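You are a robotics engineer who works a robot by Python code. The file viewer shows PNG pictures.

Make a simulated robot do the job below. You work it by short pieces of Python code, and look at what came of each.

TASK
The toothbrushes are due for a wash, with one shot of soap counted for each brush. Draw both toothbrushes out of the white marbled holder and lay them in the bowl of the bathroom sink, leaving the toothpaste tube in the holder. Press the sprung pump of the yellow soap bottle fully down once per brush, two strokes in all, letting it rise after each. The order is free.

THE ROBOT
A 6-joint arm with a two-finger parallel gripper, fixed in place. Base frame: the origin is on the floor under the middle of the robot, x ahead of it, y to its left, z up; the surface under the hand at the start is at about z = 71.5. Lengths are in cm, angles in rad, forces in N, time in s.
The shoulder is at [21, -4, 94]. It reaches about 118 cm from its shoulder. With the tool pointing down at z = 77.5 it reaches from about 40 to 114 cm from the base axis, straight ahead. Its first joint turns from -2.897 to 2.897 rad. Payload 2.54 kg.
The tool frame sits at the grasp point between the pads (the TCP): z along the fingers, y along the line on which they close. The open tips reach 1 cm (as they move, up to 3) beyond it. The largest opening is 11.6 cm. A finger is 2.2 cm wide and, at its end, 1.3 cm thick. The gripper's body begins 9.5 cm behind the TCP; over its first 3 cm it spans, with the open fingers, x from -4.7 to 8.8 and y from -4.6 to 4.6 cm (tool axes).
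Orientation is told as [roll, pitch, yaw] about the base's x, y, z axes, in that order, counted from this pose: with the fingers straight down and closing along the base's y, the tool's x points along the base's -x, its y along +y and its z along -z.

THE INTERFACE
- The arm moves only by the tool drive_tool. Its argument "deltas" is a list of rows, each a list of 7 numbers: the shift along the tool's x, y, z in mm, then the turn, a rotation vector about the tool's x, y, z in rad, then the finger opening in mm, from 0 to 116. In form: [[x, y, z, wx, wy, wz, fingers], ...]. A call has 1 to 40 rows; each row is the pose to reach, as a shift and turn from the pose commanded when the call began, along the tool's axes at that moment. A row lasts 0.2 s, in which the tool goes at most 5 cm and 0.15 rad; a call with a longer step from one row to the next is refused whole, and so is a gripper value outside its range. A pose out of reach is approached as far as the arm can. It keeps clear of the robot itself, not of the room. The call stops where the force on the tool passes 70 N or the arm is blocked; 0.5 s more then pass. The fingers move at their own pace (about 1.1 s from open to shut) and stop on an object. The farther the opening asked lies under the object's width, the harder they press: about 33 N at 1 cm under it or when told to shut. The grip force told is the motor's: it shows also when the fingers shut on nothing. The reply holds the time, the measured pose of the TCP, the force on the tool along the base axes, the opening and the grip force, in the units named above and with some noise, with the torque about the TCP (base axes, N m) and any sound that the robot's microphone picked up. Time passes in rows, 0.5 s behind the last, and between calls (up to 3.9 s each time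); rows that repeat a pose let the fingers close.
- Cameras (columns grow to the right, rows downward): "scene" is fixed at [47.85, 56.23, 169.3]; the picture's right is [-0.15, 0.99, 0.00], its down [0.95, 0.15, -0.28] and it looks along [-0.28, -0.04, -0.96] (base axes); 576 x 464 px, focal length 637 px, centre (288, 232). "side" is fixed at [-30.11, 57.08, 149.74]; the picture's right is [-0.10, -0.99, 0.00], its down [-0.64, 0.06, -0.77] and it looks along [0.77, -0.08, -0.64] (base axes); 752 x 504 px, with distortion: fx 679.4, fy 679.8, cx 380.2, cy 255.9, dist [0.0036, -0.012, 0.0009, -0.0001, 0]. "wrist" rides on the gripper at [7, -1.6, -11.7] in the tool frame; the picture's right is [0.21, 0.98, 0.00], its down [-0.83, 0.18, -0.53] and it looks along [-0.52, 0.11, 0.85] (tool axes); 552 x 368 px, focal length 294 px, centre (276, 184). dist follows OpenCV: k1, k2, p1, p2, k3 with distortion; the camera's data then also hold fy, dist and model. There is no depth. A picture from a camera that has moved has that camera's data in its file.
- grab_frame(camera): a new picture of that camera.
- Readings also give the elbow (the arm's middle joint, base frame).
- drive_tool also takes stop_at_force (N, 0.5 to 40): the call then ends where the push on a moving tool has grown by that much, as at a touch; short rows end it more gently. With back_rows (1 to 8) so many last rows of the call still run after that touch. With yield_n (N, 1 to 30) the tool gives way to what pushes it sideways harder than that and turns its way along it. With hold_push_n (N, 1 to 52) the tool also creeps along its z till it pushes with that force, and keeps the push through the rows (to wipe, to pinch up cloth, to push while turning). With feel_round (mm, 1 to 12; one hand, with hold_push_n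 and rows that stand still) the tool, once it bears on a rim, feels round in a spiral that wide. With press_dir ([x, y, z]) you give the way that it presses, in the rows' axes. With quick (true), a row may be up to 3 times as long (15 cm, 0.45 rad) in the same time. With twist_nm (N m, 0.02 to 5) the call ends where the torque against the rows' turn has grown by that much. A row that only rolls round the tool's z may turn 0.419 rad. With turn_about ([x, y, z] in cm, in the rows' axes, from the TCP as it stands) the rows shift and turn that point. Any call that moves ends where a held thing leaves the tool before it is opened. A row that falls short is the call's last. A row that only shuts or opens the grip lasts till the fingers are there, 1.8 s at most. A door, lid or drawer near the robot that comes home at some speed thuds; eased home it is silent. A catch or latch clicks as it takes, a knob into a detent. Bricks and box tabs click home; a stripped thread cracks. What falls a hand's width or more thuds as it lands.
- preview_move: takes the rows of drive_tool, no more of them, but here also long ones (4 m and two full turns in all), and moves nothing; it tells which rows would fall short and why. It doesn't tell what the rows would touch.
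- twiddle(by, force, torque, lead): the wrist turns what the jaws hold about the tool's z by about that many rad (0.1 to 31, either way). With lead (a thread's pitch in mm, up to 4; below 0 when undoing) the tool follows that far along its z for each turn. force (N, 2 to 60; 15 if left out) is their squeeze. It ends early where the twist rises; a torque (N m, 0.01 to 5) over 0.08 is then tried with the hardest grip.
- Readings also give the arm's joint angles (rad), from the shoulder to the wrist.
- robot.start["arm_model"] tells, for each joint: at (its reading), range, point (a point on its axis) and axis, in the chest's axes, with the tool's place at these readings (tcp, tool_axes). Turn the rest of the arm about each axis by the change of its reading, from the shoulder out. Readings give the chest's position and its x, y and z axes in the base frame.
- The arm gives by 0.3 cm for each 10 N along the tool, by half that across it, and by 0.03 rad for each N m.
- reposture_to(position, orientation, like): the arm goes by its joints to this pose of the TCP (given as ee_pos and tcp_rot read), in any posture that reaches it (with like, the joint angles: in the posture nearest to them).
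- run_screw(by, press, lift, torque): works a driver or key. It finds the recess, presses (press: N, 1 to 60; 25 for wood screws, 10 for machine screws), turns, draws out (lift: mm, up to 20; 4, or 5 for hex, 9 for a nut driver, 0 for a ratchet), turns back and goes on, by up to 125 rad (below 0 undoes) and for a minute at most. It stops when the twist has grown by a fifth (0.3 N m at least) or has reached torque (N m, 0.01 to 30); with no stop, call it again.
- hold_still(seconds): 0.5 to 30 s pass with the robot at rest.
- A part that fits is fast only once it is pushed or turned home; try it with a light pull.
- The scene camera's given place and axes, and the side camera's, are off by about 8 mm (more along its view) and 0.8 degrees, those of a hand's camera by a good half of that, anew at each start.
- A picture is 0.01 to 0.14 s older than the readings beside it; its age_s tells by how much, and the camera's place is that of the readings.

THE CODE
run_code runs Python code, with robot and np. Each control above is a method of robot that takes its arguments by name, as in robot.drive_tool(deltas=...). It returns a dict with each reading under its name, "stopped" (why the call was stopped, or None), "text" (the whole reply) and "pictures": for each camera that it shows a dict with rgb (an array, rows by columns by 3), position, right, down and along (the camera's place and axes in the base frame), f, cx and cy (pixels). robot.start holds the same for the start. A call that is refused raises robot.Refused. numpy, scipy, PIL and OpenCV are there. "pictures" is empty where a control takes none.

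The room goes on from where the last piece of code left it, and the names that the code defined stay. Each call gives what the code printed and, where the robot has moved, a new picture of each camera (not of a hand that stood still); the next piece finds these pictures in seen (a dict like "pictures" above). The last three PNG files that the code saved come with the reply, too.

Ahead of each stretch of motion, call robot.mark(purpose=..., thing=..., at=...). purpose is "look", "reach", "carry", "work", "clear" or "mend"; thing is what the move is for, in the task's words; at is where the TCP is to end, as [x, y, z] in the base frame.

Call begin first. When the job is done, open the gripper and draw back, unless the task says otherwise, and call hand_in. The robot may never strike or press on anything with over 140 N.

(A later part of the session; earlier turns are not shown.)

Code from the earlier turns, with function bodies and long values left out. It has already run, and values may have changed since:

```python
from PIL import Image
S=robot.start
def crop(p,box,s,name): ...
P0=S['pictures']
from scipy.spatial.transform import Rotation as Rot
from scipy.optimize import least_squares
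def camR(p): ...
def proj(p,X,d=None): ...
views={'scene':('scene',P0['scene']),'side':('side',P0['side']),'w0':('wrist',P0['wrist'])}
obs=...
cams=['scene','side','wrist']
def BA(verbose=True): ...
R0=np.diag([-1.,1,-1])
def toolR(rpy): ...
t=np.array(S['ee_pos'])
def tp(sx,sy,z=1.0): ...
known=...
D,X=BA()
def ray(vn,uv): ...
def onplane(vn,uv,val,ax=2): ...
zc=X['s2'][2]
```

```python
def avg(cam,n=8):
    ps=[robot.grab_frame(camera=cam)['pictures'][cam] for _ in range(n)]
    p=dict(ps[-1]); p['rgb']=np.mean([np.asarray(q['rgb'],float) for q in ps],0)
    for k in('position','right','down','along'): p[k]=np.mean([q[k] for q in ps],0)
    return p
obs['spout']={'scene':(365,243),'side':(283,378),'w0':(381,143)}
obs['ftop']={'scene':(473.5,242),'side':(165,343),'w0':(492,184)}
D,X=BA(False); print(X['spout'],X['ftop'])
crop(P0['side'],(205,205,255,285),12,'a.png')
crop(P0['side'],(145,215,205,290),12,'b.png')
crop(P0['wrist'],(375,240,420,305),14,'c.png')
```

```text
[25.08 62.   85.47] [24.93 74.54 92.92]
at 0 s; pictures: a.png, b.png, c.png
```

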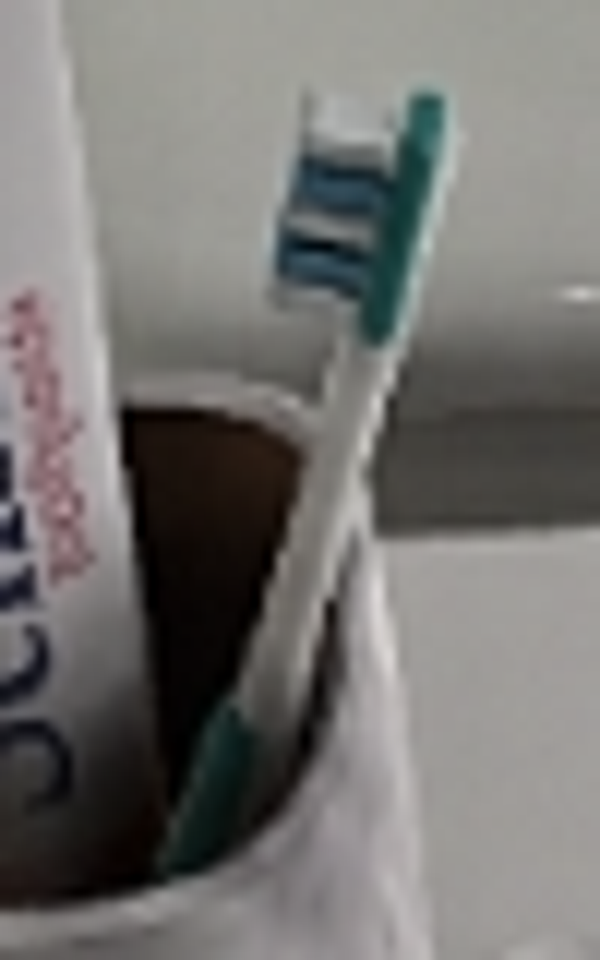

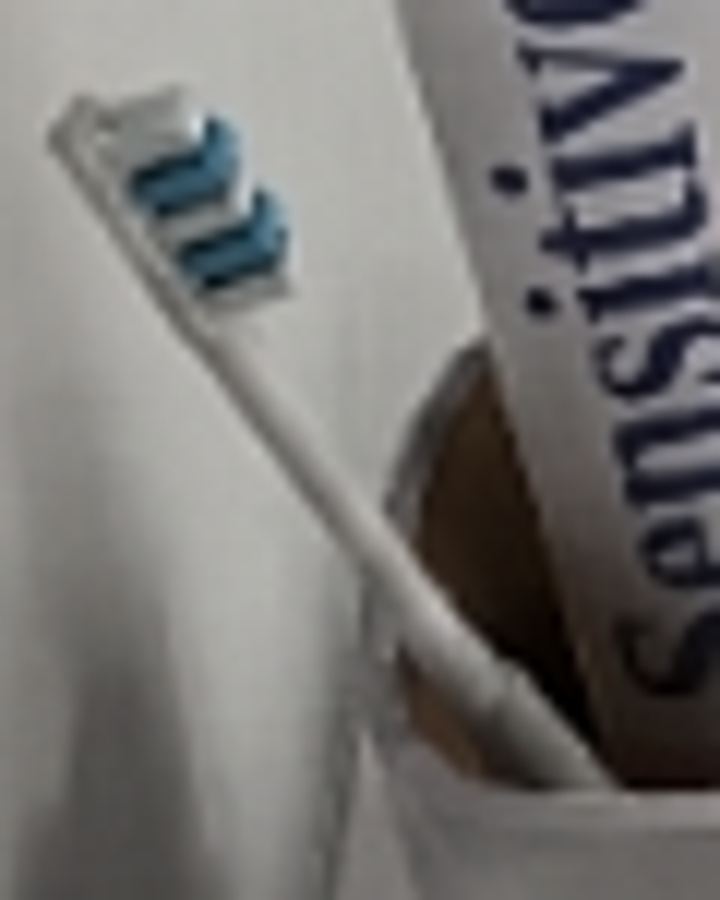

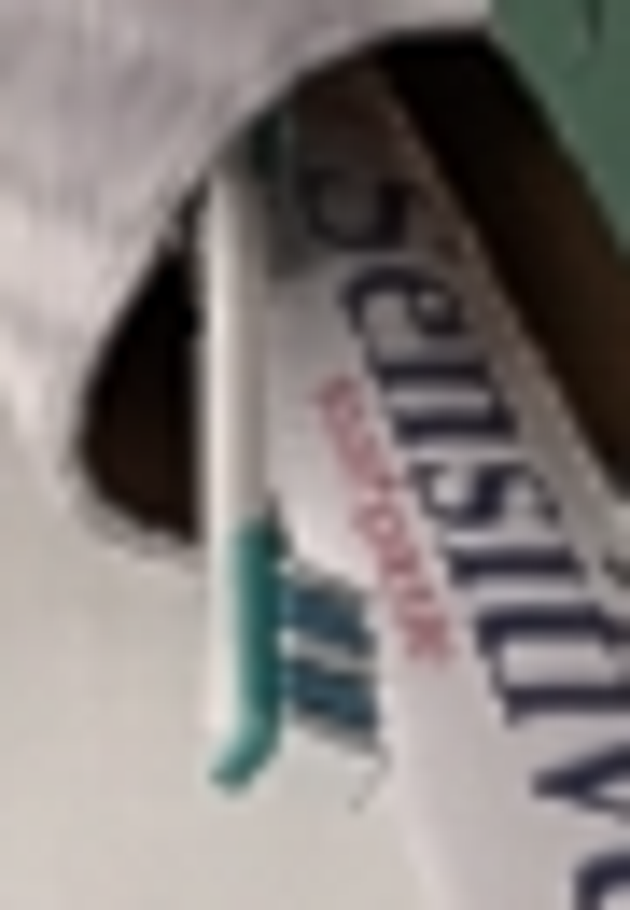

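```python
un=lambda v:np.asarray(v,float)/np.linalg.norm(v)
g1=onplane('side',(205+365/12,205+350/12),40.6,0); g2=onplane('side',(205+272/12,205+710/12),40.6,0)
w1=onplane('side',(145+222/12,215+350/12),39.35,0); w2=onplane('side',(145+495/12,215+700/12),39.35,0)
print(g1,g2,un(g2-g1),w1,w2,un(w2-w1))
# arm model
AM=S['arm_model']; CR=np.array(S['chest axes']).T; CP=np.array(S['chest position'])
pts=np.array(AM['point']); axs=np.array(AM['axis'],float); pit=un(np.cross(axs[0],axs[4]))*-1
axs[1]=pit; axs[3]=pit; q0=np.array(AM['at']); print(pit)
def FK(q,allp=False):
    R=np.eye(3); t_=np.zeros(3); P=[]
    for i in range(7):
        P.append(CP+CR@(R@pts[i]+t_))
        if i==2: continue
        Ri=Rot.from_rotvec(un(axs[i])*(q[i]-q0[i])).as_matrix()
        t_=t_+R@(pts[i]-Ri@pts[i]); R=R@Ri
    p=CP+CR@(R@np.array(AM['tcp'])+t_); RR=CR@R@np.array(AM['tool_axes']).T
    return (p,RR,P) if allp else (p,RR)
print(FK(q0))
def IK(p,R,qs=q0):
    def r(q):
        a,b=FK(q); return np.r_[a-p,30*Rot.from_matrix(b.T@R).as_rotvec(),0.02*(q-qs)]
    return least_squares(r,qs).x
def box(lo,hi,st=0.5):
    g=[np.linspace(a,b,max(2,int((b-a)/st)+1)) for a,b in zip(lo,hi)]
    return np.array(np.meshgrid(*g)).reshape(3,-1).T
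TIP=2.9
def grip_pts(op):
    F=[]
    for s in(1,-1):
        f=np.r_[box((-1.1,op/2,TIP-8),(1.1,op/2+1.3,TIP),.4),box((-1.4,op/2+.4,TIP-8.5),(1.4,op/2+2.0,TIP-2),.4)]; f[:,1]*=s; F.append(f)
    F.append(box((-1.1,-4,-9.5),(1.1,4,-6.5),1))
    B=np.r_[box((-4.7,-4.7,-30),(4.7,4.7,-9.5),1.5),box((4.7,-3.8,-16),(10,0.5,-10),1)]
    return np.concatenate(F),B
def seg(Q,a,b):
    a=np.array(a,float);b=np.array(b,float); u=np.clip((Q-a)@(b-a)/((b-a)@(b-a)),0,1); return np.linalg.norm(Q-a-u[:,None]*(b-a),axis=1),u
def sbox(Q,lo,hi):
    c=(np.array(lo)+hi)/2;h=(np.array(hi)-np.array(lo))/2; d=np.abs(Q-c)-h
    return np.linalg.norm(np.maximum(d,0),axis=1)+np.minimum(d.max(1),0)
def env(Q):
    e={}
    e['wall']=79-Q[:,1]
    e['counter']=np.min([sbox(Q,(-7,31.7,0),(57,37.5,79.7)),sbox(Q,(-7,68.1,0),(57,79,79.7)),sbox(Q,(-7,31.7,0),(1.7,79,79.7)),sbox(Q,(48.6,31.7,0),(57,79,79.7))],0)
    e['holder']=sbox(Q,(37,68.1,79),(46,75.4,91.2))
    e['faucet']=np.min([seg(Q,(25,74.5,80),(25,74.5,92))[0]-2.4,seg(Q,(25,74.5,93.3),(25,67.6,94.3))[0]-.5,seg(Q,(25,74,87.5),(25,62.5,87))[0]-1.3],0)
    e['bottle']=np.min([sbox(Q,(34.3,49.3,71),(40,56.2,83.5)),sbox(Q,(33,51.3,80),(38.5,54.2,88.4))],0)
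    tt=[]
    for u in np.linspace(0,1,9):
        d,k=seg(Q,X['tubeL']*u+X['tubeR']*(1-u),(43.9,71.8,83)); tt.append(d-(.1+1.4*k))
    e['tube']=np.min(tt,0)
    return e
def clear(p,R,op):
    F,B=grip_pts(op); Q=np.r_[F,B]@R.T+p
    return {k:round(float(v.min()),1) for k,v in env(Q).items()}
def graspR(b,tilt,az,sgn):
    tl,az=np.radians([tilt,az]); a=np.array([np.sin(tl)*np.cos(az),np.sin(tl)*np.sin(az),-np.cos(tl)])
    x=un(b-(a@b)*a)*sgn
    return np.array([x,np.cross(a,x),a]).T,np.degrees(np.arccos(a@b))
bg=un(g2-g1); bw=un(w2-w1)
G=g1+bg*1.9; W=w1+bw*1.8
print(G,W)
for tl,az,sg in[(60,170,-1),(65,150,-1),(70,135,-1),(65,150,1),(70,135,1),(75,120,1),(80,110,1),(85,90,1),(60,10,-1),(65,30,-1),(50,0,1),(50,15,1),(55,25,1),(70,55,1)]:
    R,rel=graspR(bg,tl,az,sg); p=G-R[:,2]*2.0
    print('G',tl,az,sg,round(rel),IK(p,R),clear(p,R,2.4))
for tl,az,sg in[(35,90,1),(45,90,1),(45,75,1),(45,65,1),(50,75,1),(55,75,1)]:
    R,rel=graspR(bw,tl,az,sg); p=W-R[:,2]*2.0
    print('W',tl,az,sg,round(rel),IK(p,R),clear(p,R,2.4))
```

```text
[40.6  67.27 95.65] [40.6  68.9  90.75] [ 0.    0.32 -0.95] [39.35 76.05 95.7 ] [39.35 74.13 90.69] [ 0.   -0.36 -0.93]
[-1.   -0.05  0.01]
(array([ 18.58,  45.6 , 111.85]), array([[-1.  , -0.  , -0.01],
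       [-0.  ,  1.  ,  0.  ],
       [ 0.01,  0.  , -1.  ]]))
[40.6  67.87 93.84] [39.35 75.41 94.02]
G 60 170 -1 59 [-1.01  0.84  0.    1.08  0.95  1.73  0.75] {'wall': 7.1, 'counter': 12.2, 'holder': 1.3, 'faucet': 12.8, 'bottle': 12.0, 'tube': -0.4}
G 65 150 -1 57 [-0.98  0.69 -0.    1.38  1.15  1.45  0.81] {'wall': 8.4, 'counter': 12.2, 'holder': 1.3, 'faucet': 13.1, 'bottle': 11.3, 'tube': 0.2}
G 70 135 -1 58 [-0.97  0.59 -0.    1.59  1.36  1.24  0.81] {'wall': 8.6, 'counter': 12.3, 'holder': 1.2, 'faucet': 12.5, 'bottle': 9.9, 'tube': 0.8}
G 65 150 1 57 [-0.98  0.69 -0.    1.38 -2.   -1.45  0.81] {'wall': 8.4, 'counter': 10.5, 'holder': 1.3, 'faucet': 13.1, 'bottle': 11.3, 'tube': 0.2}
G 70 135 1 58 [-0.97  0.59  0.    1.59 -1.78 -1.24  0.81] {'wall': 8.6, 'counter': 9.1, 'holder': 1.2, 'faucet': 12.5, 'bottle': 9.9, 'tube': 0.8}
G 75 120 1 59 [-0.99  0.51  0.    1.78 -1.5  -1.04  0.76] {'wall': 8.9, 'counter': 7.7, 'holder': 1.2, 'faucet': 12.3, 'bottle': 6.1, 'tube': 1.2}
G 80 110 1 63 [-1.03  0.48  0.    1.9  -1.21 -0.96  0.65] {'wall': 9.3, 'counter': 6.7, 'holder': 1.2, 'faucet': 12.2, 'bottle': 3.4, 'tube': 1.2}
G 85 90 1 67 [-1.16  0.42 -0.    2.05 -0.56 -0.83  0.36] {'wall': 10.1, 'counter': 6.7, 'holder': 1.5, 'faucet': 11.8, 'bottle': 1.4, 'tube': 1.6}
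G 60 10 -1 59 [-1.62  0.59  0.    1.51 -1.14  1.24 -0.84] {'wall': 7.1, 'counter': 12.2, 'holder': 1.3, 'faucet': 2.6, 'bottle': 11.5, 'tube': 1.7}
G 65 30 -1 57 [-1.59  0.46 -0.    1.75  1.71 -0.93  2.32] {'wall': 8.4, 'counter': 12.2, 'holder': 1.3, 'faucet': 2.5, 'bottle': 7.1, 'tube': 2.5}
G 50 0 1 52 [-1.58  0.63  0.    1.35 -0.9   1.35  2.26] {'wall': 5.0, 'counter': 12.2, 'holder': 1.3, 'faucet': -0.3, 'bottle': 11.9, 'tube': 1.3}
G 50 15 1 48 [-1.57  0.52  0.    1.52 -0.97  1.12  2.17] {'wall': 7.8, 'counter': 12.2, 'holder': 1.3, 'faucet': -0.3, 'bottle': 11.5, 'tube': 1.5}
G 55 25 1 49 [-1.57  0.46  0.    1.65 -1.13  0.96  2.16] {'wall': 8.4, 'counter': 12.2, 'holder': 1.3, 'faucet': 2.0, 'bottle': 9.6, 'tube': 2.1}
G 70 55 1 55 [-1.47  0.34  0.    1.98 -2.08  0.55  2.56] {'wall': 8.7, 'counter': 12.4, 'holder': 1.2, 'faucet': 6.1, 'bottle': 0.3, 'tube': 2.7}
W 35 90 1 56 [-1.29  0.48 -0.    1.47  0.26  0.67 -0.43] {'wall': 2.2, 'counter': 13.0, 'holder': 1.5, 'faucet': 9.0, 'bottle': 11.5, 'tube': 0.2}
W 45 90 1 66 [-1.28  0.44  0.    1.6   0.49  0.45 -0.66] {'wall': 2.2, 'counter': 12.9, 'holder': 1.4, 'faucet': 8.9, 'bottle': 9.0, 'tube': 0.2}
W 45 75 1 65 [-1.35  0.42  0.    1.62 -0.09  0.37  0.01] {'wall': 1.7, 'counter': 12.7, 'holder': 1.3, 'faucet': 8.2, 'bottle': 9.1, 'tube': 0.5}
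W 45 65 1 64 [-1.41  0.43  0.    1.6  -0.46  0.44  0.45] {'wall': 1.5, 'counter': 12.6, 'holder': 1.3, 'faucet': 6.7, 'bottle': 9.3, 'tube': 0.7}
W 50 75 1 70 [-1.36  0.41  0.    1.68 -0.15  0.24  0.07] {'wall': 1.7, 'counter': 12.7, 'holder': 1.3, 'faucet': 7.8, 'bottle': 8.0, 'tube': 0.5}
W 55 75 1 75 [-1.36  0.4  -0.    1.73 -0.34  0.12  0.27] {'wall': 1.7, 'counter': 12.7, 'holder': 1.3, 'faucet': 7.5, 'bottle': 6.9, 'tube': 0.5}
at 0 s; pictures: none, as the robot has not moved
```

```python
from scipy.interpolate import BSpline
last=S
cmd=[np.array(S['ee_pos'],float),toolR(S['tcp_rot'])]
def meas(r): return np.array(r['ee_pos'],float),toolR(r['tcp_rot'])
def torows(poses,base=None):
    p0,Rb=base or cmd
    return [[*map(float,Rb.T@(p-p0)*10),*map(float,Rot.from_matrix(Rb.T@R).as_rotvec()),float(g)] for p,R,g in poses]
def spline(ctrl,vmax=3.5,wmax=0.13,nmin=3,acc=0.3):
    # ctrl: list of (p,R,grip mm), control points of a clamped B-spline
    Rb=ctrl[0][1]
    C=np.array([np.r_[p,Rot.from_matrix(R@Rb.T).as_rotvec(),g] for p,R,g in ctrl]); n=len(C); k=min(2,n-1)
    sp=BSpline(np.r_[[0]*k,np.linspace(0,1,n-k+1),[1]*k],C,k)
    u=np.linspace(0,1,1001); V=sp(u); d=np.diff(V,axis=0)
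    c=np.r_[0,np.cumsum(np.maximum(np.linalg.norm(d[:,:3],axis=1)/vmax,np.linalg.norm(d[:,3:6],axis=1)/wmax)+1e-9)]
    ramp=min(2.5,max(c[-1],1)); N=max(nmin,int(np.ceil(c[-1]+ramp)))
    tt=np.linspace(0,N,2001); v=np.minimum(1,np.minimum(tt,N-tt)/ramp); s=np.cumsum(v); s/=s[-1]
    uu=np.interp(np.interp(np.arange(1,N+1),tt,s)*c[-1],c,u)
    return [(w[:3],Rot.from_rotvec(w[3:6]).as_matrix()@Rb,float(np.clip(w[6],0,116))) for w in sp(uu)]
def go(poses,**kw):
    global last
    r=robot.drive_tool(deltas=torows(poses),**kw); last=r
    if r['stopped']: cmd[:]=meas(r)
    else: cmd[:]=[poses[-1][0],poses[-1][1]]
    print(r['text']); return r
def prev(poses): print(robot.preview_move(deltas=torows(poses))['text'])
A=np.array([X['pump'][0],X['pump'][1],93.3])
ps=spline([(cmd[0],R0,0),(A+[0,0,11],R0,0),(A,R0,0)])
prev(ps)
robot.mark(purpose='reach',thing='pump of the yellow soap bottle',at=A.tolist())
r=go(ps)
```

```text
every row is in reach
time: 3.3
ee_pos: [37.3, 52.66, 93.16]
tcp_rot: [0.004, 0.0, 0.002]
contact_force: [-0.5, -0.2, 0.1]
torque: [0.01, -0.02, -0.02]
opening: 0.0
grip_force: 24.8
joint angles: [-1.276, 0.328, 0.0, 2.068, 0.009, 1.569, 1.276]
elbow: [25.13, 9.43, 136.51]
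joints allow a turn about the tool's z of: [1.571, -4.189]
chest position: [20.34, 0.17, 94.29]
chest axes: [[1.0, 0.0, 0.0071], [0.0, 1.0, -0.0015], [-0.0071, 0.0015, 1.0]]
at 3 s; pictures: scene, wrist, side
```

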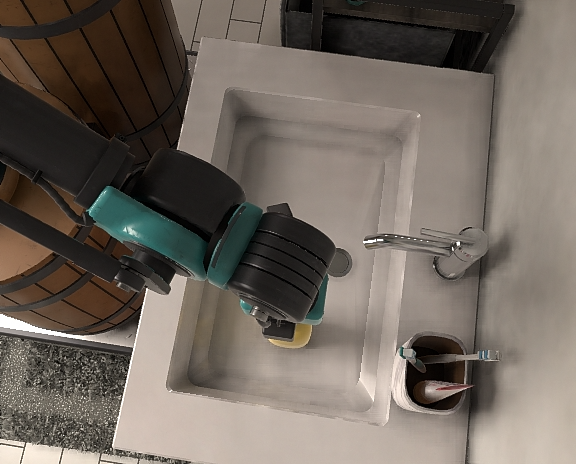

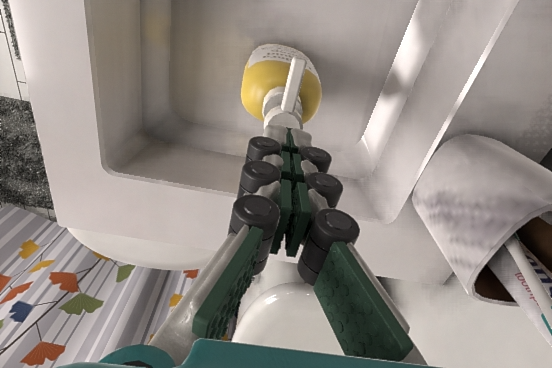

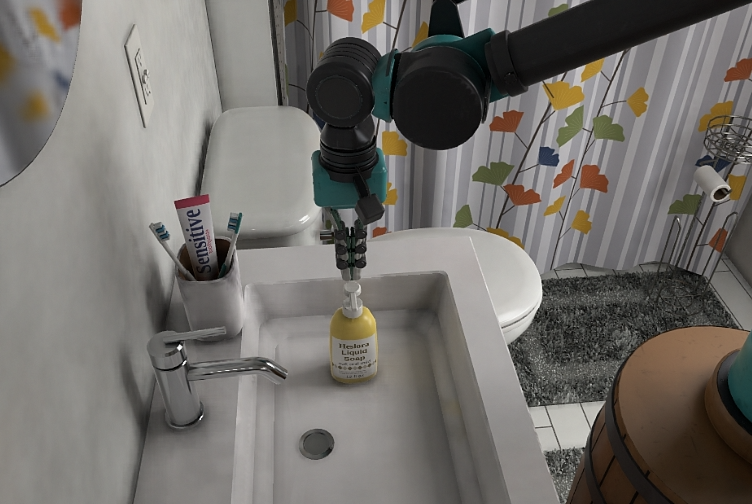

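```python
P1=dict(seen); r1=r
print({a:b for a,b in P1['wrist'].items() if a!='rgb'})
crop(P1['wrist'],(230,35,350,175),7,'a.png')
crop(P1['side'],(315,220,390,330),9,'b.png')
for n in('pump','nozzle','s1','s2'): print(n,proj(P1['wrist'],X[n],D['wrist']))
p,R=meas(r)
for z in(2,2.5,3): print(z,proj(P1['wrist'],p+R@[1.1,0,z],D['wrist']),proj(P1['side'],p+R@[1.1,0,z],D['side']))
```

```text
{'position': array([ 30.15,  51.17, 104.94]), 'right': array([-0.21,  0.98,  0.  ]), 'down': array([0.83, 0.18, 0.53]), 'along': array([ 0.52,  0.12, -0.85]), 'f': 293.6, 'cx': 276.0, 'cy': 184.0, 'age_s': 0.11}
pump [283.22 129.66]
nozzle [299.72  59.24]
s1 [106.01 172.96]
s2 [392.93 223.05]
2 [287.27 133.73] [353.03 275.95]
2.5 [286.98 129.94] [353.08 278.85]
3 [286.71 126.36] [353.14 281.73]
at 3 s; pictures: a.png, b.png
```

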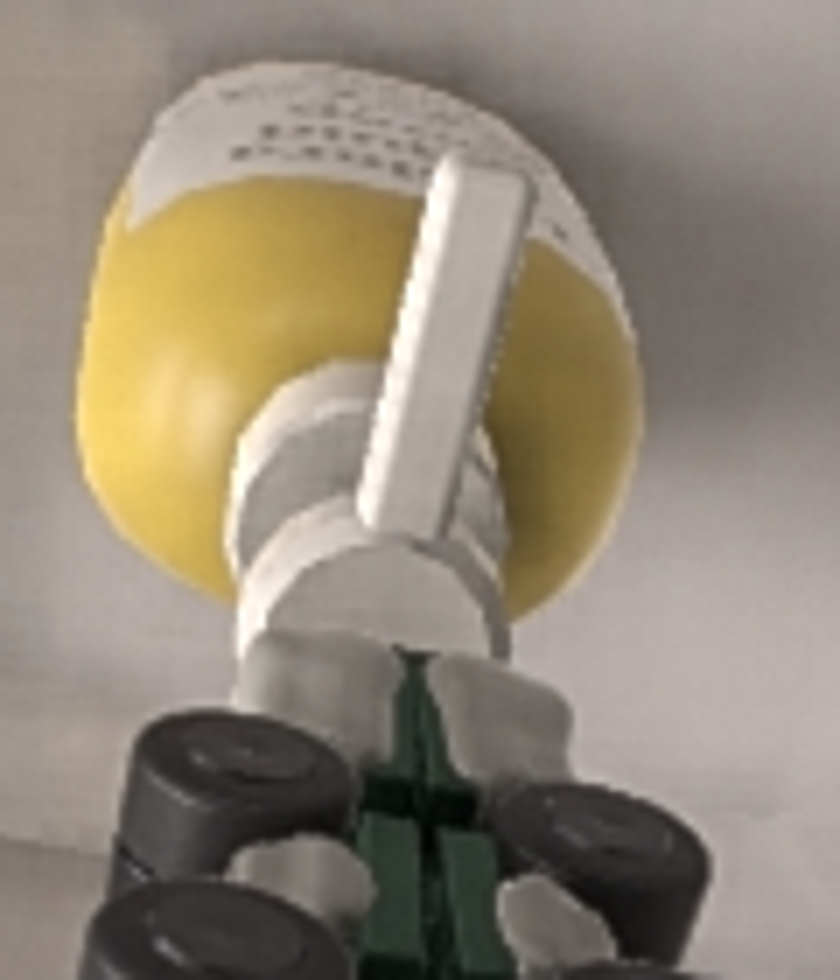

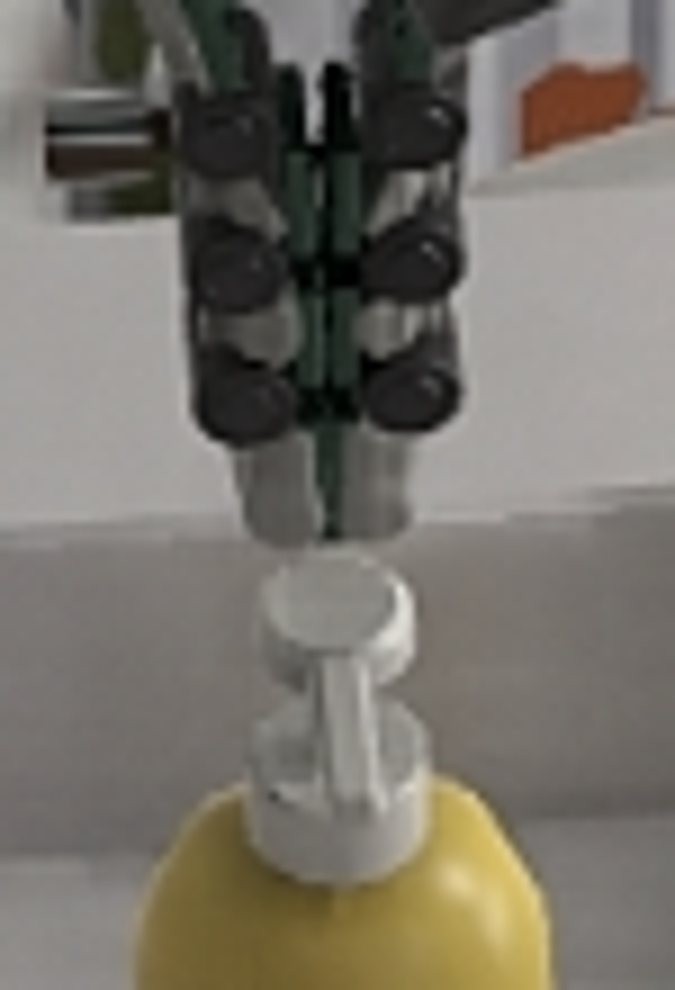

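```python
TIP=2.8
PX=np.array([37.02,52.66,0])
B=PX+[0,0,88.95]
robot.mark(purpose='work',thing='pump of the yellow soap bottle',at=B.tolist())
ps=[(PX+[0,0,z],R0,0) for z in(92.85,92.35,91.85,91.35,90.85,90.35,89.9,89.5,89.2,88.95)]
r=go(ps,stop_at_force=40)
crop(r['pictures']['side'] if 'side' in r['pictures'] else robot.grab_frame(camera='side')['pictures']['side'],(315,220,390,330),9,'b.png')
```

```text
time: 5.7
ee_pos: [37.09, 52.59, 89.98]
tcp_rot: [0.006, 0.0, 0.002]
contact_force: [0.0, 1.5, 32.5]
torque: [0.08, -0.01, -0.04]
opening: 0.0
grip_force: 26.8
joint angles: [-1.278, 0.365, 0.0, 2.152, 0.009, 1.567, 1.278]
elbow: [25.26, 11.3, 135.87]
joints allow a turn about the tool's z of: [1.571, -4.189]
chest position: [20.28, 0.07, 94.35]
chest axes: [[1.0, 0.0, 0.0077], [0.0, 1.0, -0.0002], [-0.0077, 0.0002, 1.0]]
at 6 s; pictures: scene, wrist, side, b.png
```

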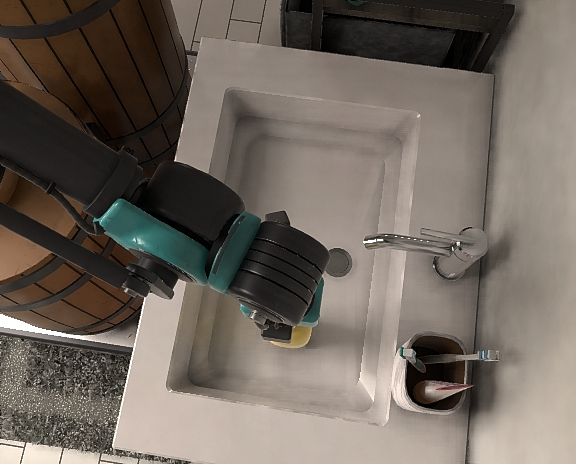

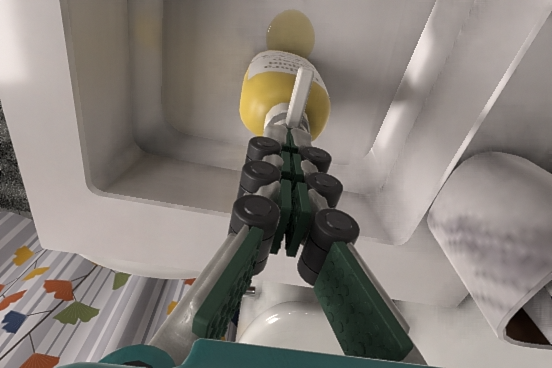

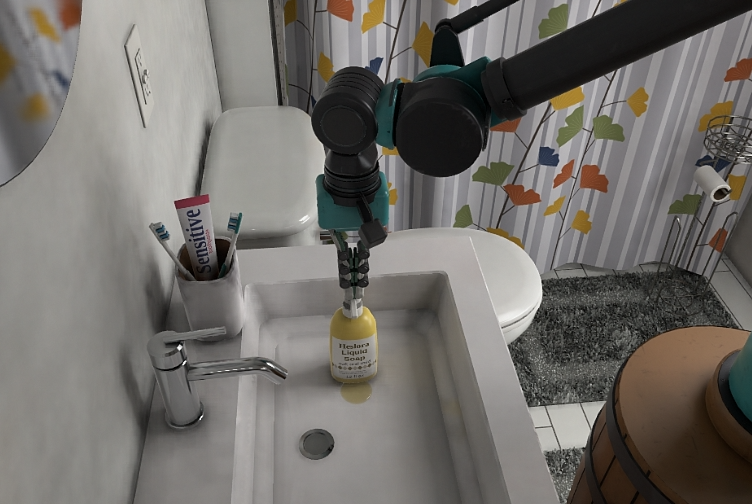

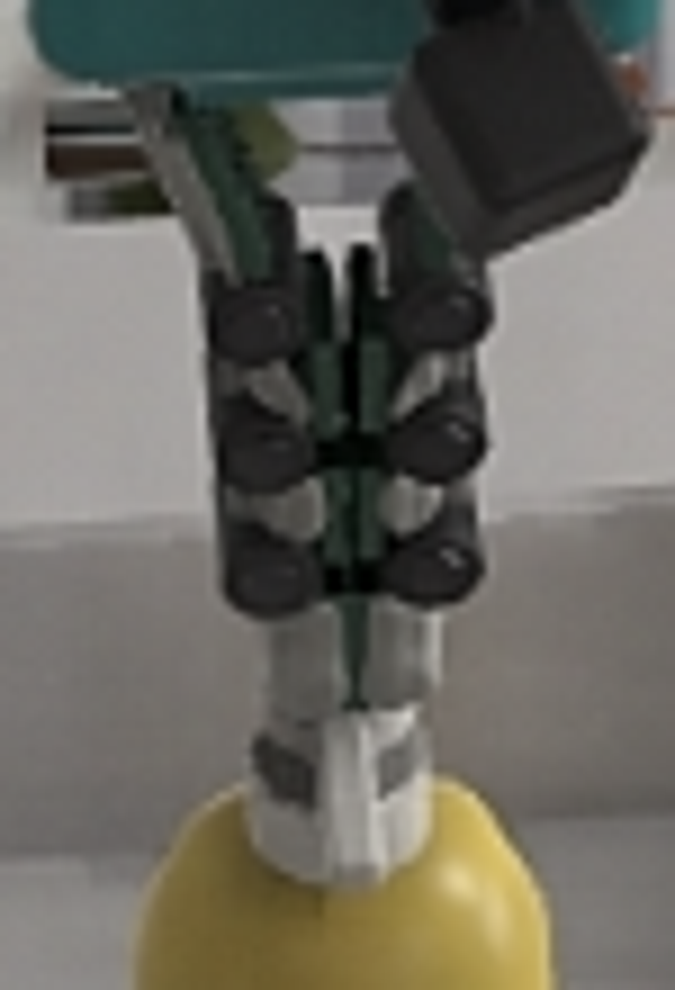

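```python
P2=dict(seen); r2=r
r=go([(PX+[0,0,88.7],R0,0)])
crop(robot.grab_frame(camera='side')['pictures']['side'],(315,220,390,330),9,'b.png')
```

```text
time: 6.0
ee_pos: [37.09, 52.58, 89.98]
tcp_rot: [0.007, 0.0, 0.001]
contact_force: [0.5, 1.8, 38.7]
torque: [0.06, 0.03, 0.01]
opening: 0.0
grip_force: 27.0
joint angles: [-1.278, 0.365, 0.0, 2.152, 0.01, 1.567, 1.276]
elbow: [25.26, 11.3, 135.87]
joints allow a turn about the tool's z of: [1.571, -4.189]
chest position: [20.27, 0.05, 94.35]
chest axes: [[1.0, 0.0, 0.0078], [0.0, 1.0, 0.0], [-0.0078, 0.0, 1.0]]
at 6 s; pictures: scene, wrist, side, b.png
```

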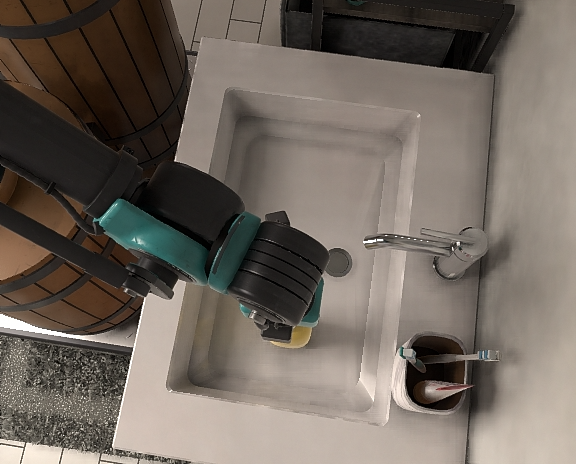

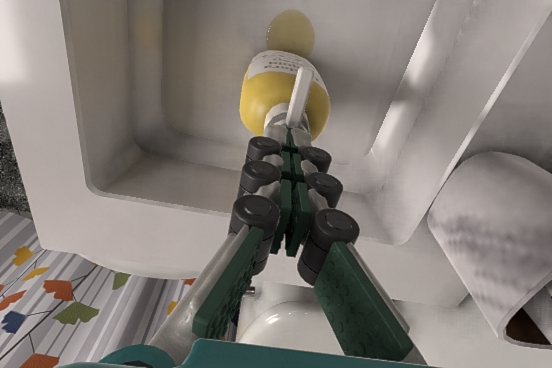

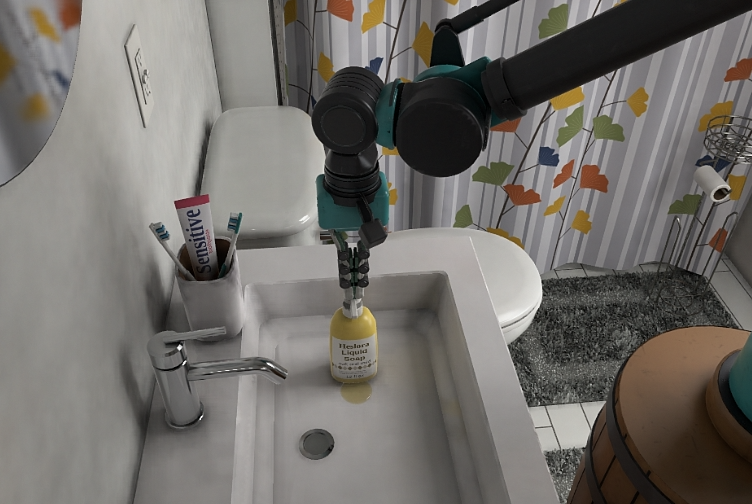

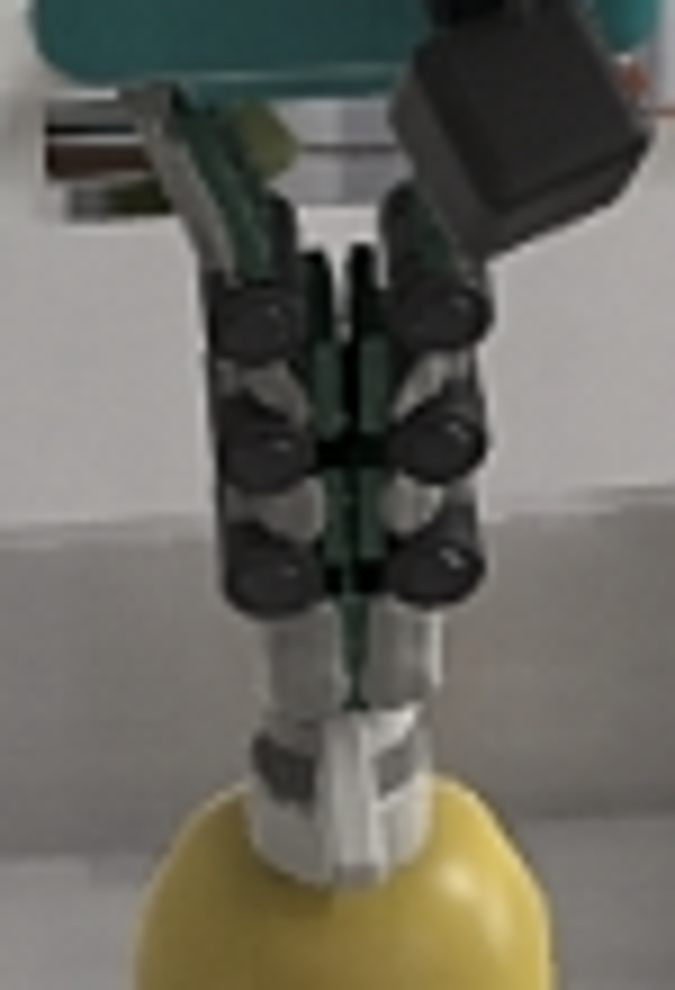

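```python
robot.mark(purpose='work',thing='pump of the yellow soap bottle',at=(PX+[0,0,92.2]).tolist())
r=go([(PX+[0,0,z],R0,0) for z in(89.2,90.1,91.0,91.8,92.2)])
pp=robot.grab_frame(camera='side')['pictures']['side']
im=np.hstack([np.asarray(q['rgb'])[250:340,320:385] for q in(P1['side'],pp)]).astype(np.uint8)
Image.fromarray(im).resize((130*9,90*9),Image.BICUBIC).save('b.png')
```

```text
time: 7.4
ee_pos: [37.06, 52.5, 91.98]
tcp_rot: [0.004, 0.003, 0.001]
contact_force: [-0.1, 0.1, -0.2]
torque: [0.02, 0.01, -0.03]
opening: 0.0
grip_force: 25.0
joint angles: [-1.278, 0.335, 0.0, 2.098, 0.009, 1.569, 1.278]
elbow: [24.98, 9.95, 135.87]
joints allow a turn about the tool's z of: [1.571, -4.189]
chest position: [20.25, 0.12, 94.36]
chest axes: [[1.0, 0.0, 0.0071], [0.0, 1.0, -0.0015], [-0.0071, 0.0015, 1.0]]
at 7 s; pictures: scene, wrist, side, b.png
```

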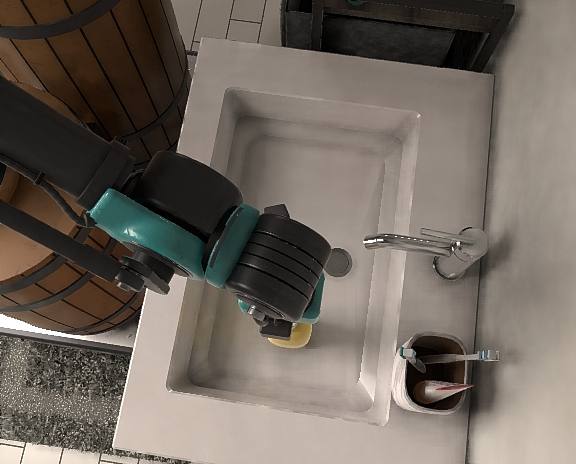

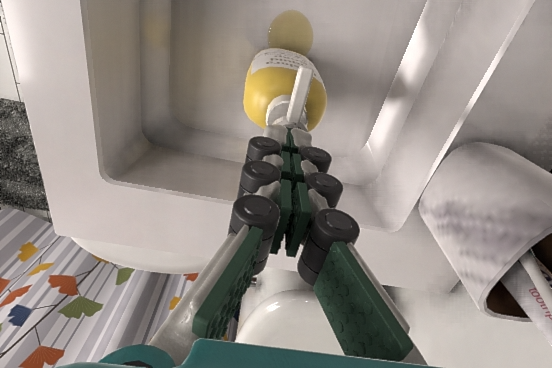

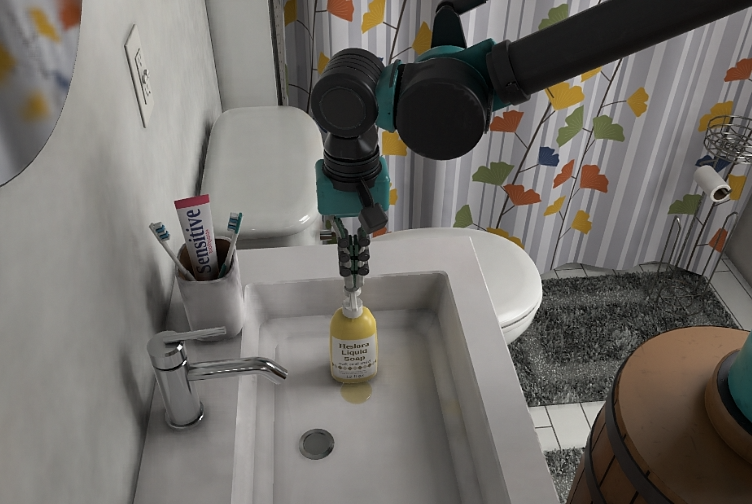

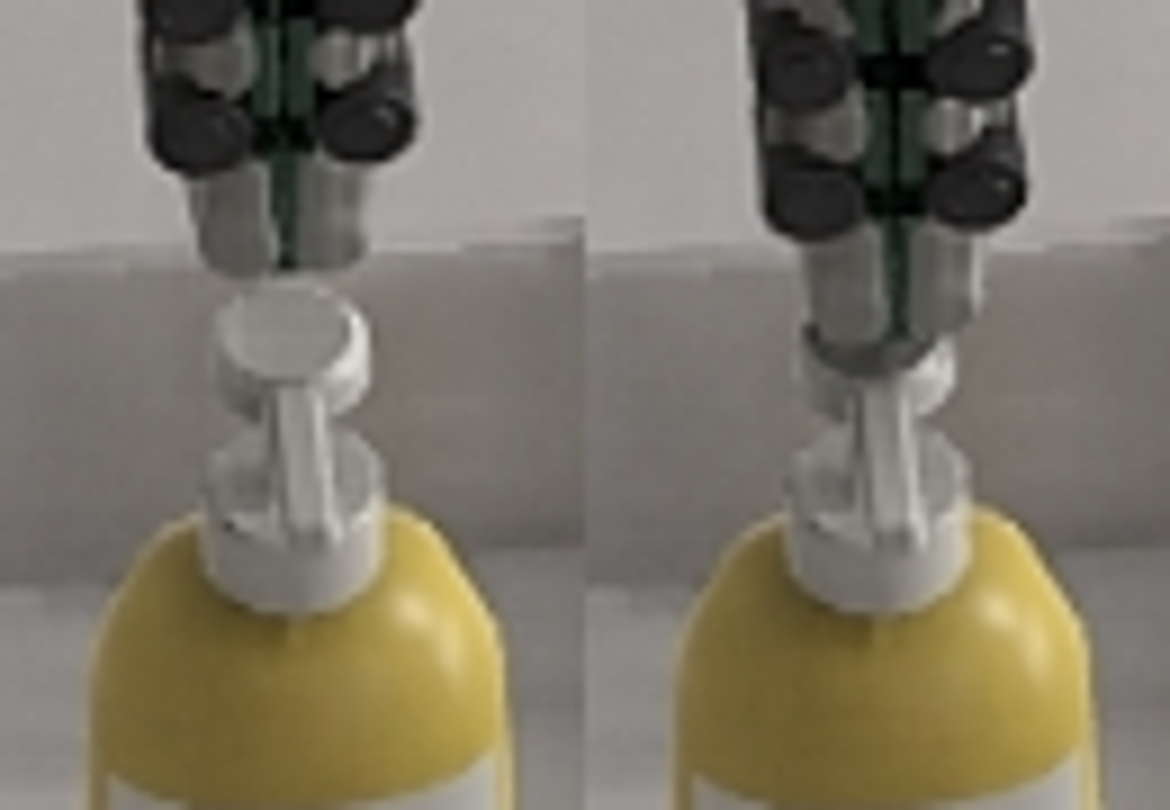

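```python
PX=np.array([37.02,52.70,0])
robot.mark(purpose='work',thing='pump of the yellow soap bottle',at=(PX+[0,0,89.98]).tolist())
r=go([(PX+[0,0,z],R0,0) for z in(91.85,91.35,90.85,90.35,89.9,89.45,89.1,88.85)],stop_at_force=40)
crop(robot.grab_frame(camera='side')['pictures']['side'],(315,220,390,330),9,'b.png')
```

```text
time: 9.3
ee_pos: [37.01, 52.56, 89.78]
tcp_rot: [0.006, 0.002, 0.001]
contact_force: [1.1, 1.2, 35.9]
torque: [0.05, 0.02, -0.02]
opening: 0.0
grip_force: 26.9
joint angles: [-1.279, 0.365, 0.0, 2.152, 0.009, 1.567, 1.278]
elbow: [25.76, 11.0, 135.63]
joints allow a turn about the tool's z of: [1.571, -4.189]
chest position: [20.3, -0.08, 94.38]
chest axes: [[1.0, 0.0, 0.0077], [0.0, 1.0, -0.0001], [-0.0077, 0.0001, 1.0]]
at 9 s; pictures: scene, wrist, side, b.png
```

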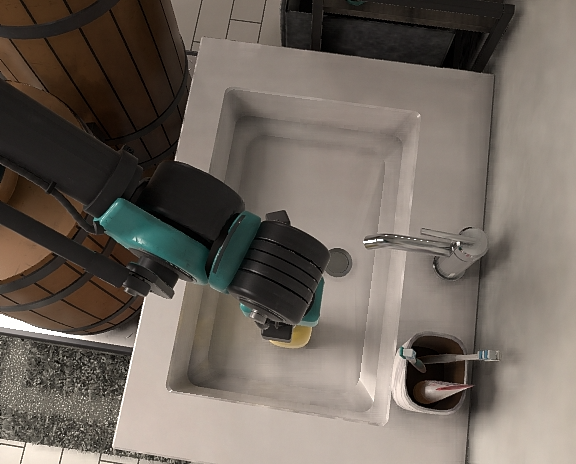

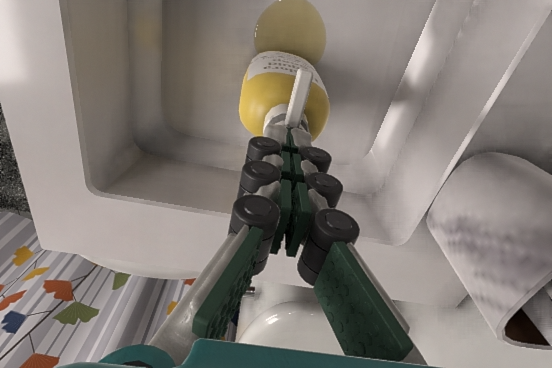

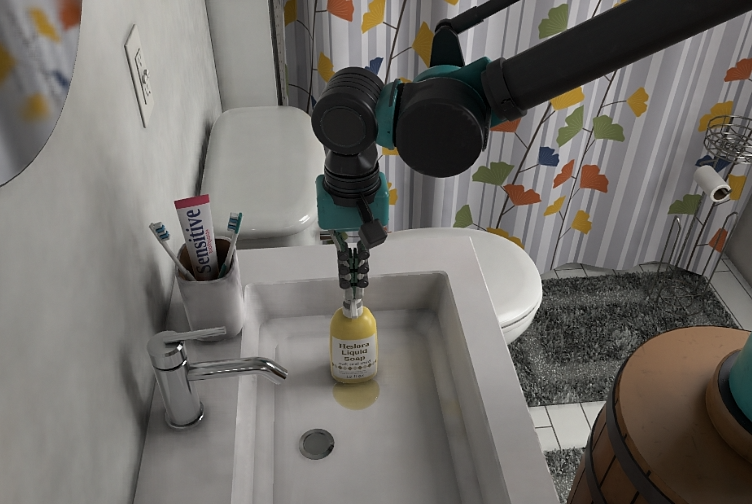

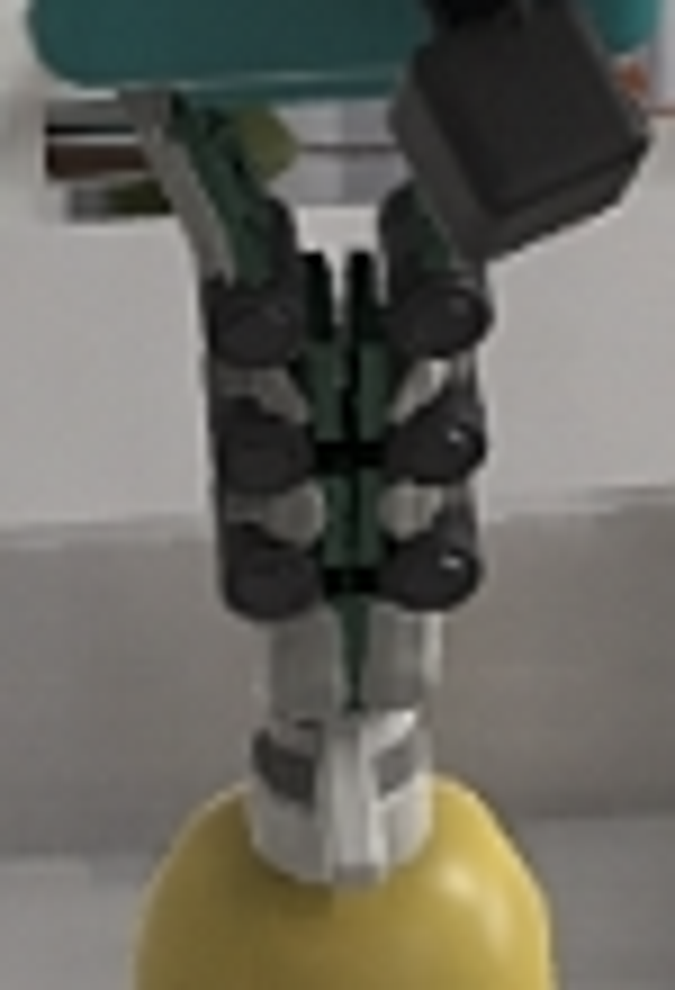

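```python
env0=env
present={'green':True,'white':True}
def env(Q):
    e=env0(Q)
    if present['green']: e['green']=np.minimum(seg(Q,g1-bg*3.3,g2)[0]-.45,seg(Q,g1-bg*3+[0,.9,.3],g1-bg*.5+[0,.9,.3])[0]-.55)
    if present['white']: e['white']=np.minimum(seg(Q,w1-bw*3.3,w2)[0]-.45,seg(Q,w1-bw*3+[0,-.9,.3],w1-bw*.5+[0,-.9,.3])[0]-.55)
    return e
def pathclear(ps,op=None):
    cs=[clear(p,R,g/10 if op is None else op) for p,R,g in ps]
    return {k:min(c[k] for c in cs) for k in cs[0]}
Rg,rel=graspR(bg,70,136,-1); ag=Rg[:,2]
pre=G-ag*6.3
print(rel,clear(G-ag*2,Rg,2.4))
up=[(PX+[0,0,z],R0,0) for z in(89.3,90.3,91.6,93.0)]
ps=spline([(up[-1][0],R0,0),(PX+[0.5,0.5,97],Rot.from_rotvec(0.15*Rot.from_matrix(Rg@R0.T).as_rotvec()).as_matrix()@R0,24),(pre-ag*4,Rg,24),(pre,Rg,24)])
ps=[(p,R,24) for p,R,g in ps]
print(len(ps),pathclear(ps)); prev(up+ps)
```

```text
57.94522300938047 {'wall': 8.7, 'counter': 12.4, 'holder': 1.3, 'faucet': 12.6, 'bottle': 10.0, 'tube': 0.8, 'green': 0.8, 'white': 4.8}
13 {'wall': 11.5, 'counter': 14.1, 'holder': 3.5, 'faucet': 12.3, 'bottle': 2.2, 'tube': 2.7, 'green': 2.2, 'white': 8.6}
every row is in reach
at 9 s; pictures: scene, wrist, side
```

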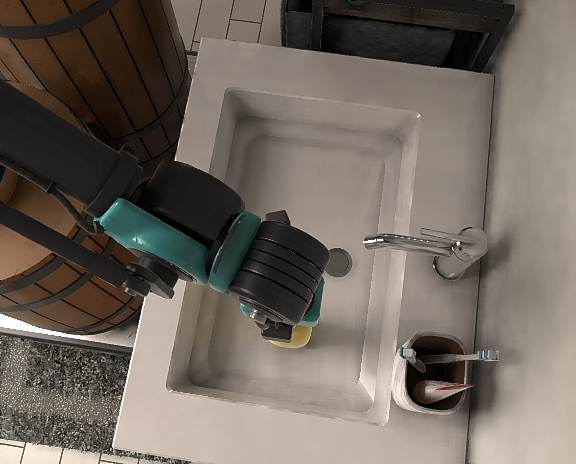

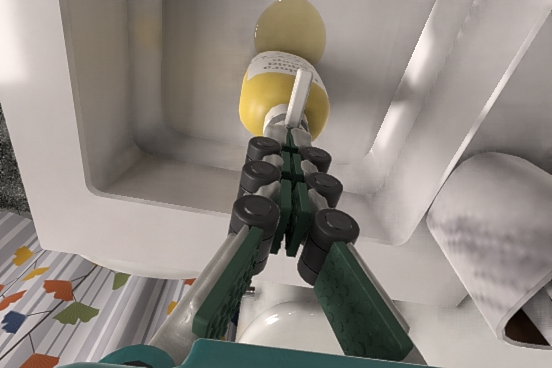

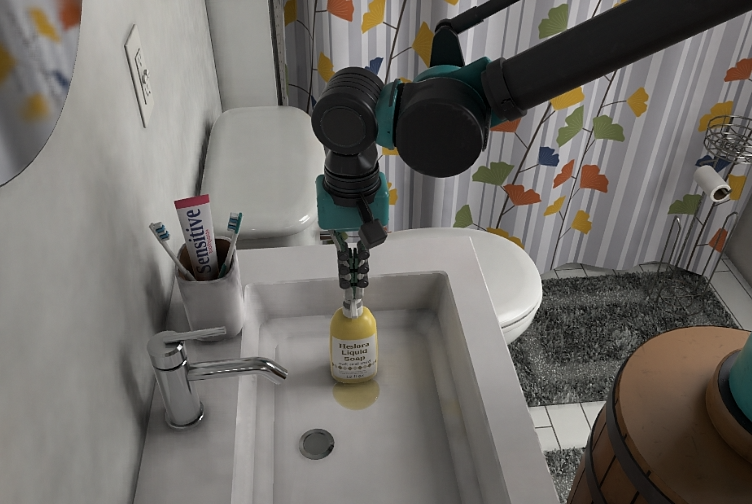

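```python
robot.mark(purpose='clear',thing='pump of the yellow soap bottle',at=up[-1][0].tolist())
r=go(up)
robot.mark(purpose='reach',thing='green toothbrush',at=(G-ag*2).tolist())
r=go(ps)
```

```text
time: 10.5
ee_pos: [37.16, 52.51, 92.95]
tcp_rot: [0.002, 0.003, 0.001]
contact_force: [1.1, 0.1, 0.1]
torque: [-0.01, -0.03, 0.01]
opening: 0.0
grip_force: 25.0
joint angles: [-1.278, 0.325, 0.0, 2.075, 0.009, 1.569, 1.278]
elbow: [25.36, 9.59, 136.0]
joints allow a turn about the tool's z of: [1.571, -4.189]
chest position: [20.3, 0.09, 94.34]
chest axes: [[1.0, 0.0, 0.0071], [0.0, 1.0, -0.0015], [-0.0071, 0.0015, 1.0]]
time: 13.4
ee_pos: [44.91, 63.51, 95.83]
tcp_rot: [0.632, 1.132, -0.082]
contact_force: [0.8, -0.1, 0.6]
torque: [0.0, 0.01, 0.0]
opening: 2.38
grip_force: 0.1
joint angles: [-0.895, 0.635, 0.0, 2.293, 1.225, 1.491, 1.332]
elbow: [37.31, 16.78, 129.75]
joints allow a turn about the tool's z of: [1.571, -4.189]
chest position: [20.33, 0.12, 94.33]
chest axes: [[1.0, -0.0002, 0.0068], [0.0002, 1.0, -0.0018], [-0.0068, 0.0018, 1.0]]
at 13 s; pictures: scene, wrist, side
```

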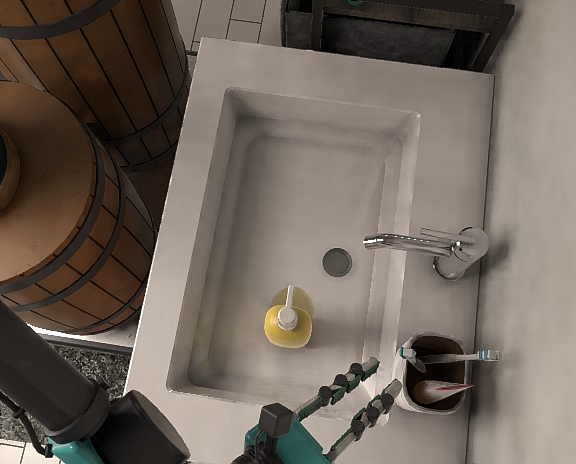

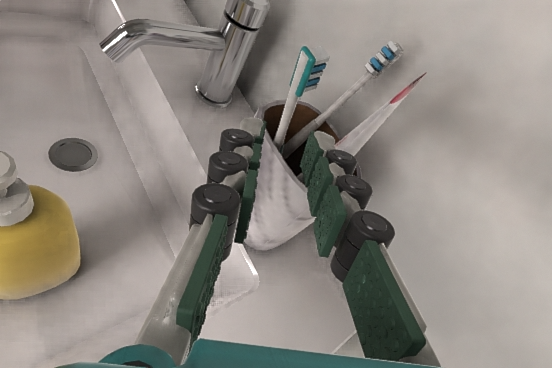

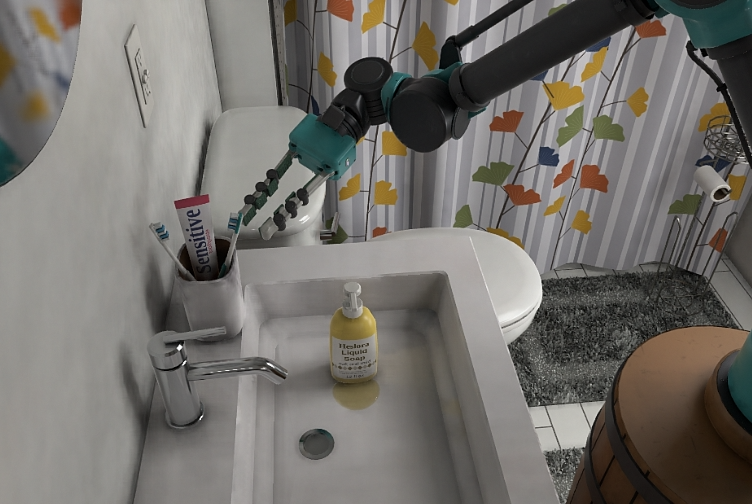

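```python
from PIL import ImageDraw
P3=dict(seen); r3=r
def overlay(p,cam,boxx,s,name,pts_):
    im=Image.fromarray(np.asarray(p['rgb']).astype(np.uint8)).crop(boxx); im=im.resize((im.width*s,im.height*s),Image.BICUBIC); d=ImageDraw.Draw(im)
    for q,c in pts_:
        u=(proj(p,q,D[cam])-boxx[:2])*s; d.ellipse([u[0]-4,u[1]-4,u[0]+4,u[1]+4],fill=c)
    im.save(name)
def tips(r):
    p,R=meas(r); return [(p+R@[1.1*a,b*r['opening']/2,TIP],'yellow') for a in(1,-1) for b in(1,-1)]
mk=[(g1,'red'),(g2,'red'),(G,'blue'),(w1,'red'),(w2,'red'),(W,'blue'),(X['tubeL'],'lime'),(X['tubeR'],'lime'),(X['gtip'],'lime'),(X['wtip'],'lime')]+tips(r)
overlay(P3['wrist'],'wrist',(230,30,440,190),6,'a.png',mk)
overlay(P3['scene'],'scene',(340,320,510,430),7,'b.png',mk)
overlay(P3['side'],'side',(140,180,310,300),7,'c.png',mk)
print(cmd[0],meas(r)[0],Rot.from_matrix(meas(r)[1]@cmd[1].T).as_rotvec()*57.3)
```

```text
[44.86 63.75 96.  ] [44.91 63.51 95.83] [-0.07  0.    0.32]
at 13 s; pictures: a.png, b.png, c.png
```

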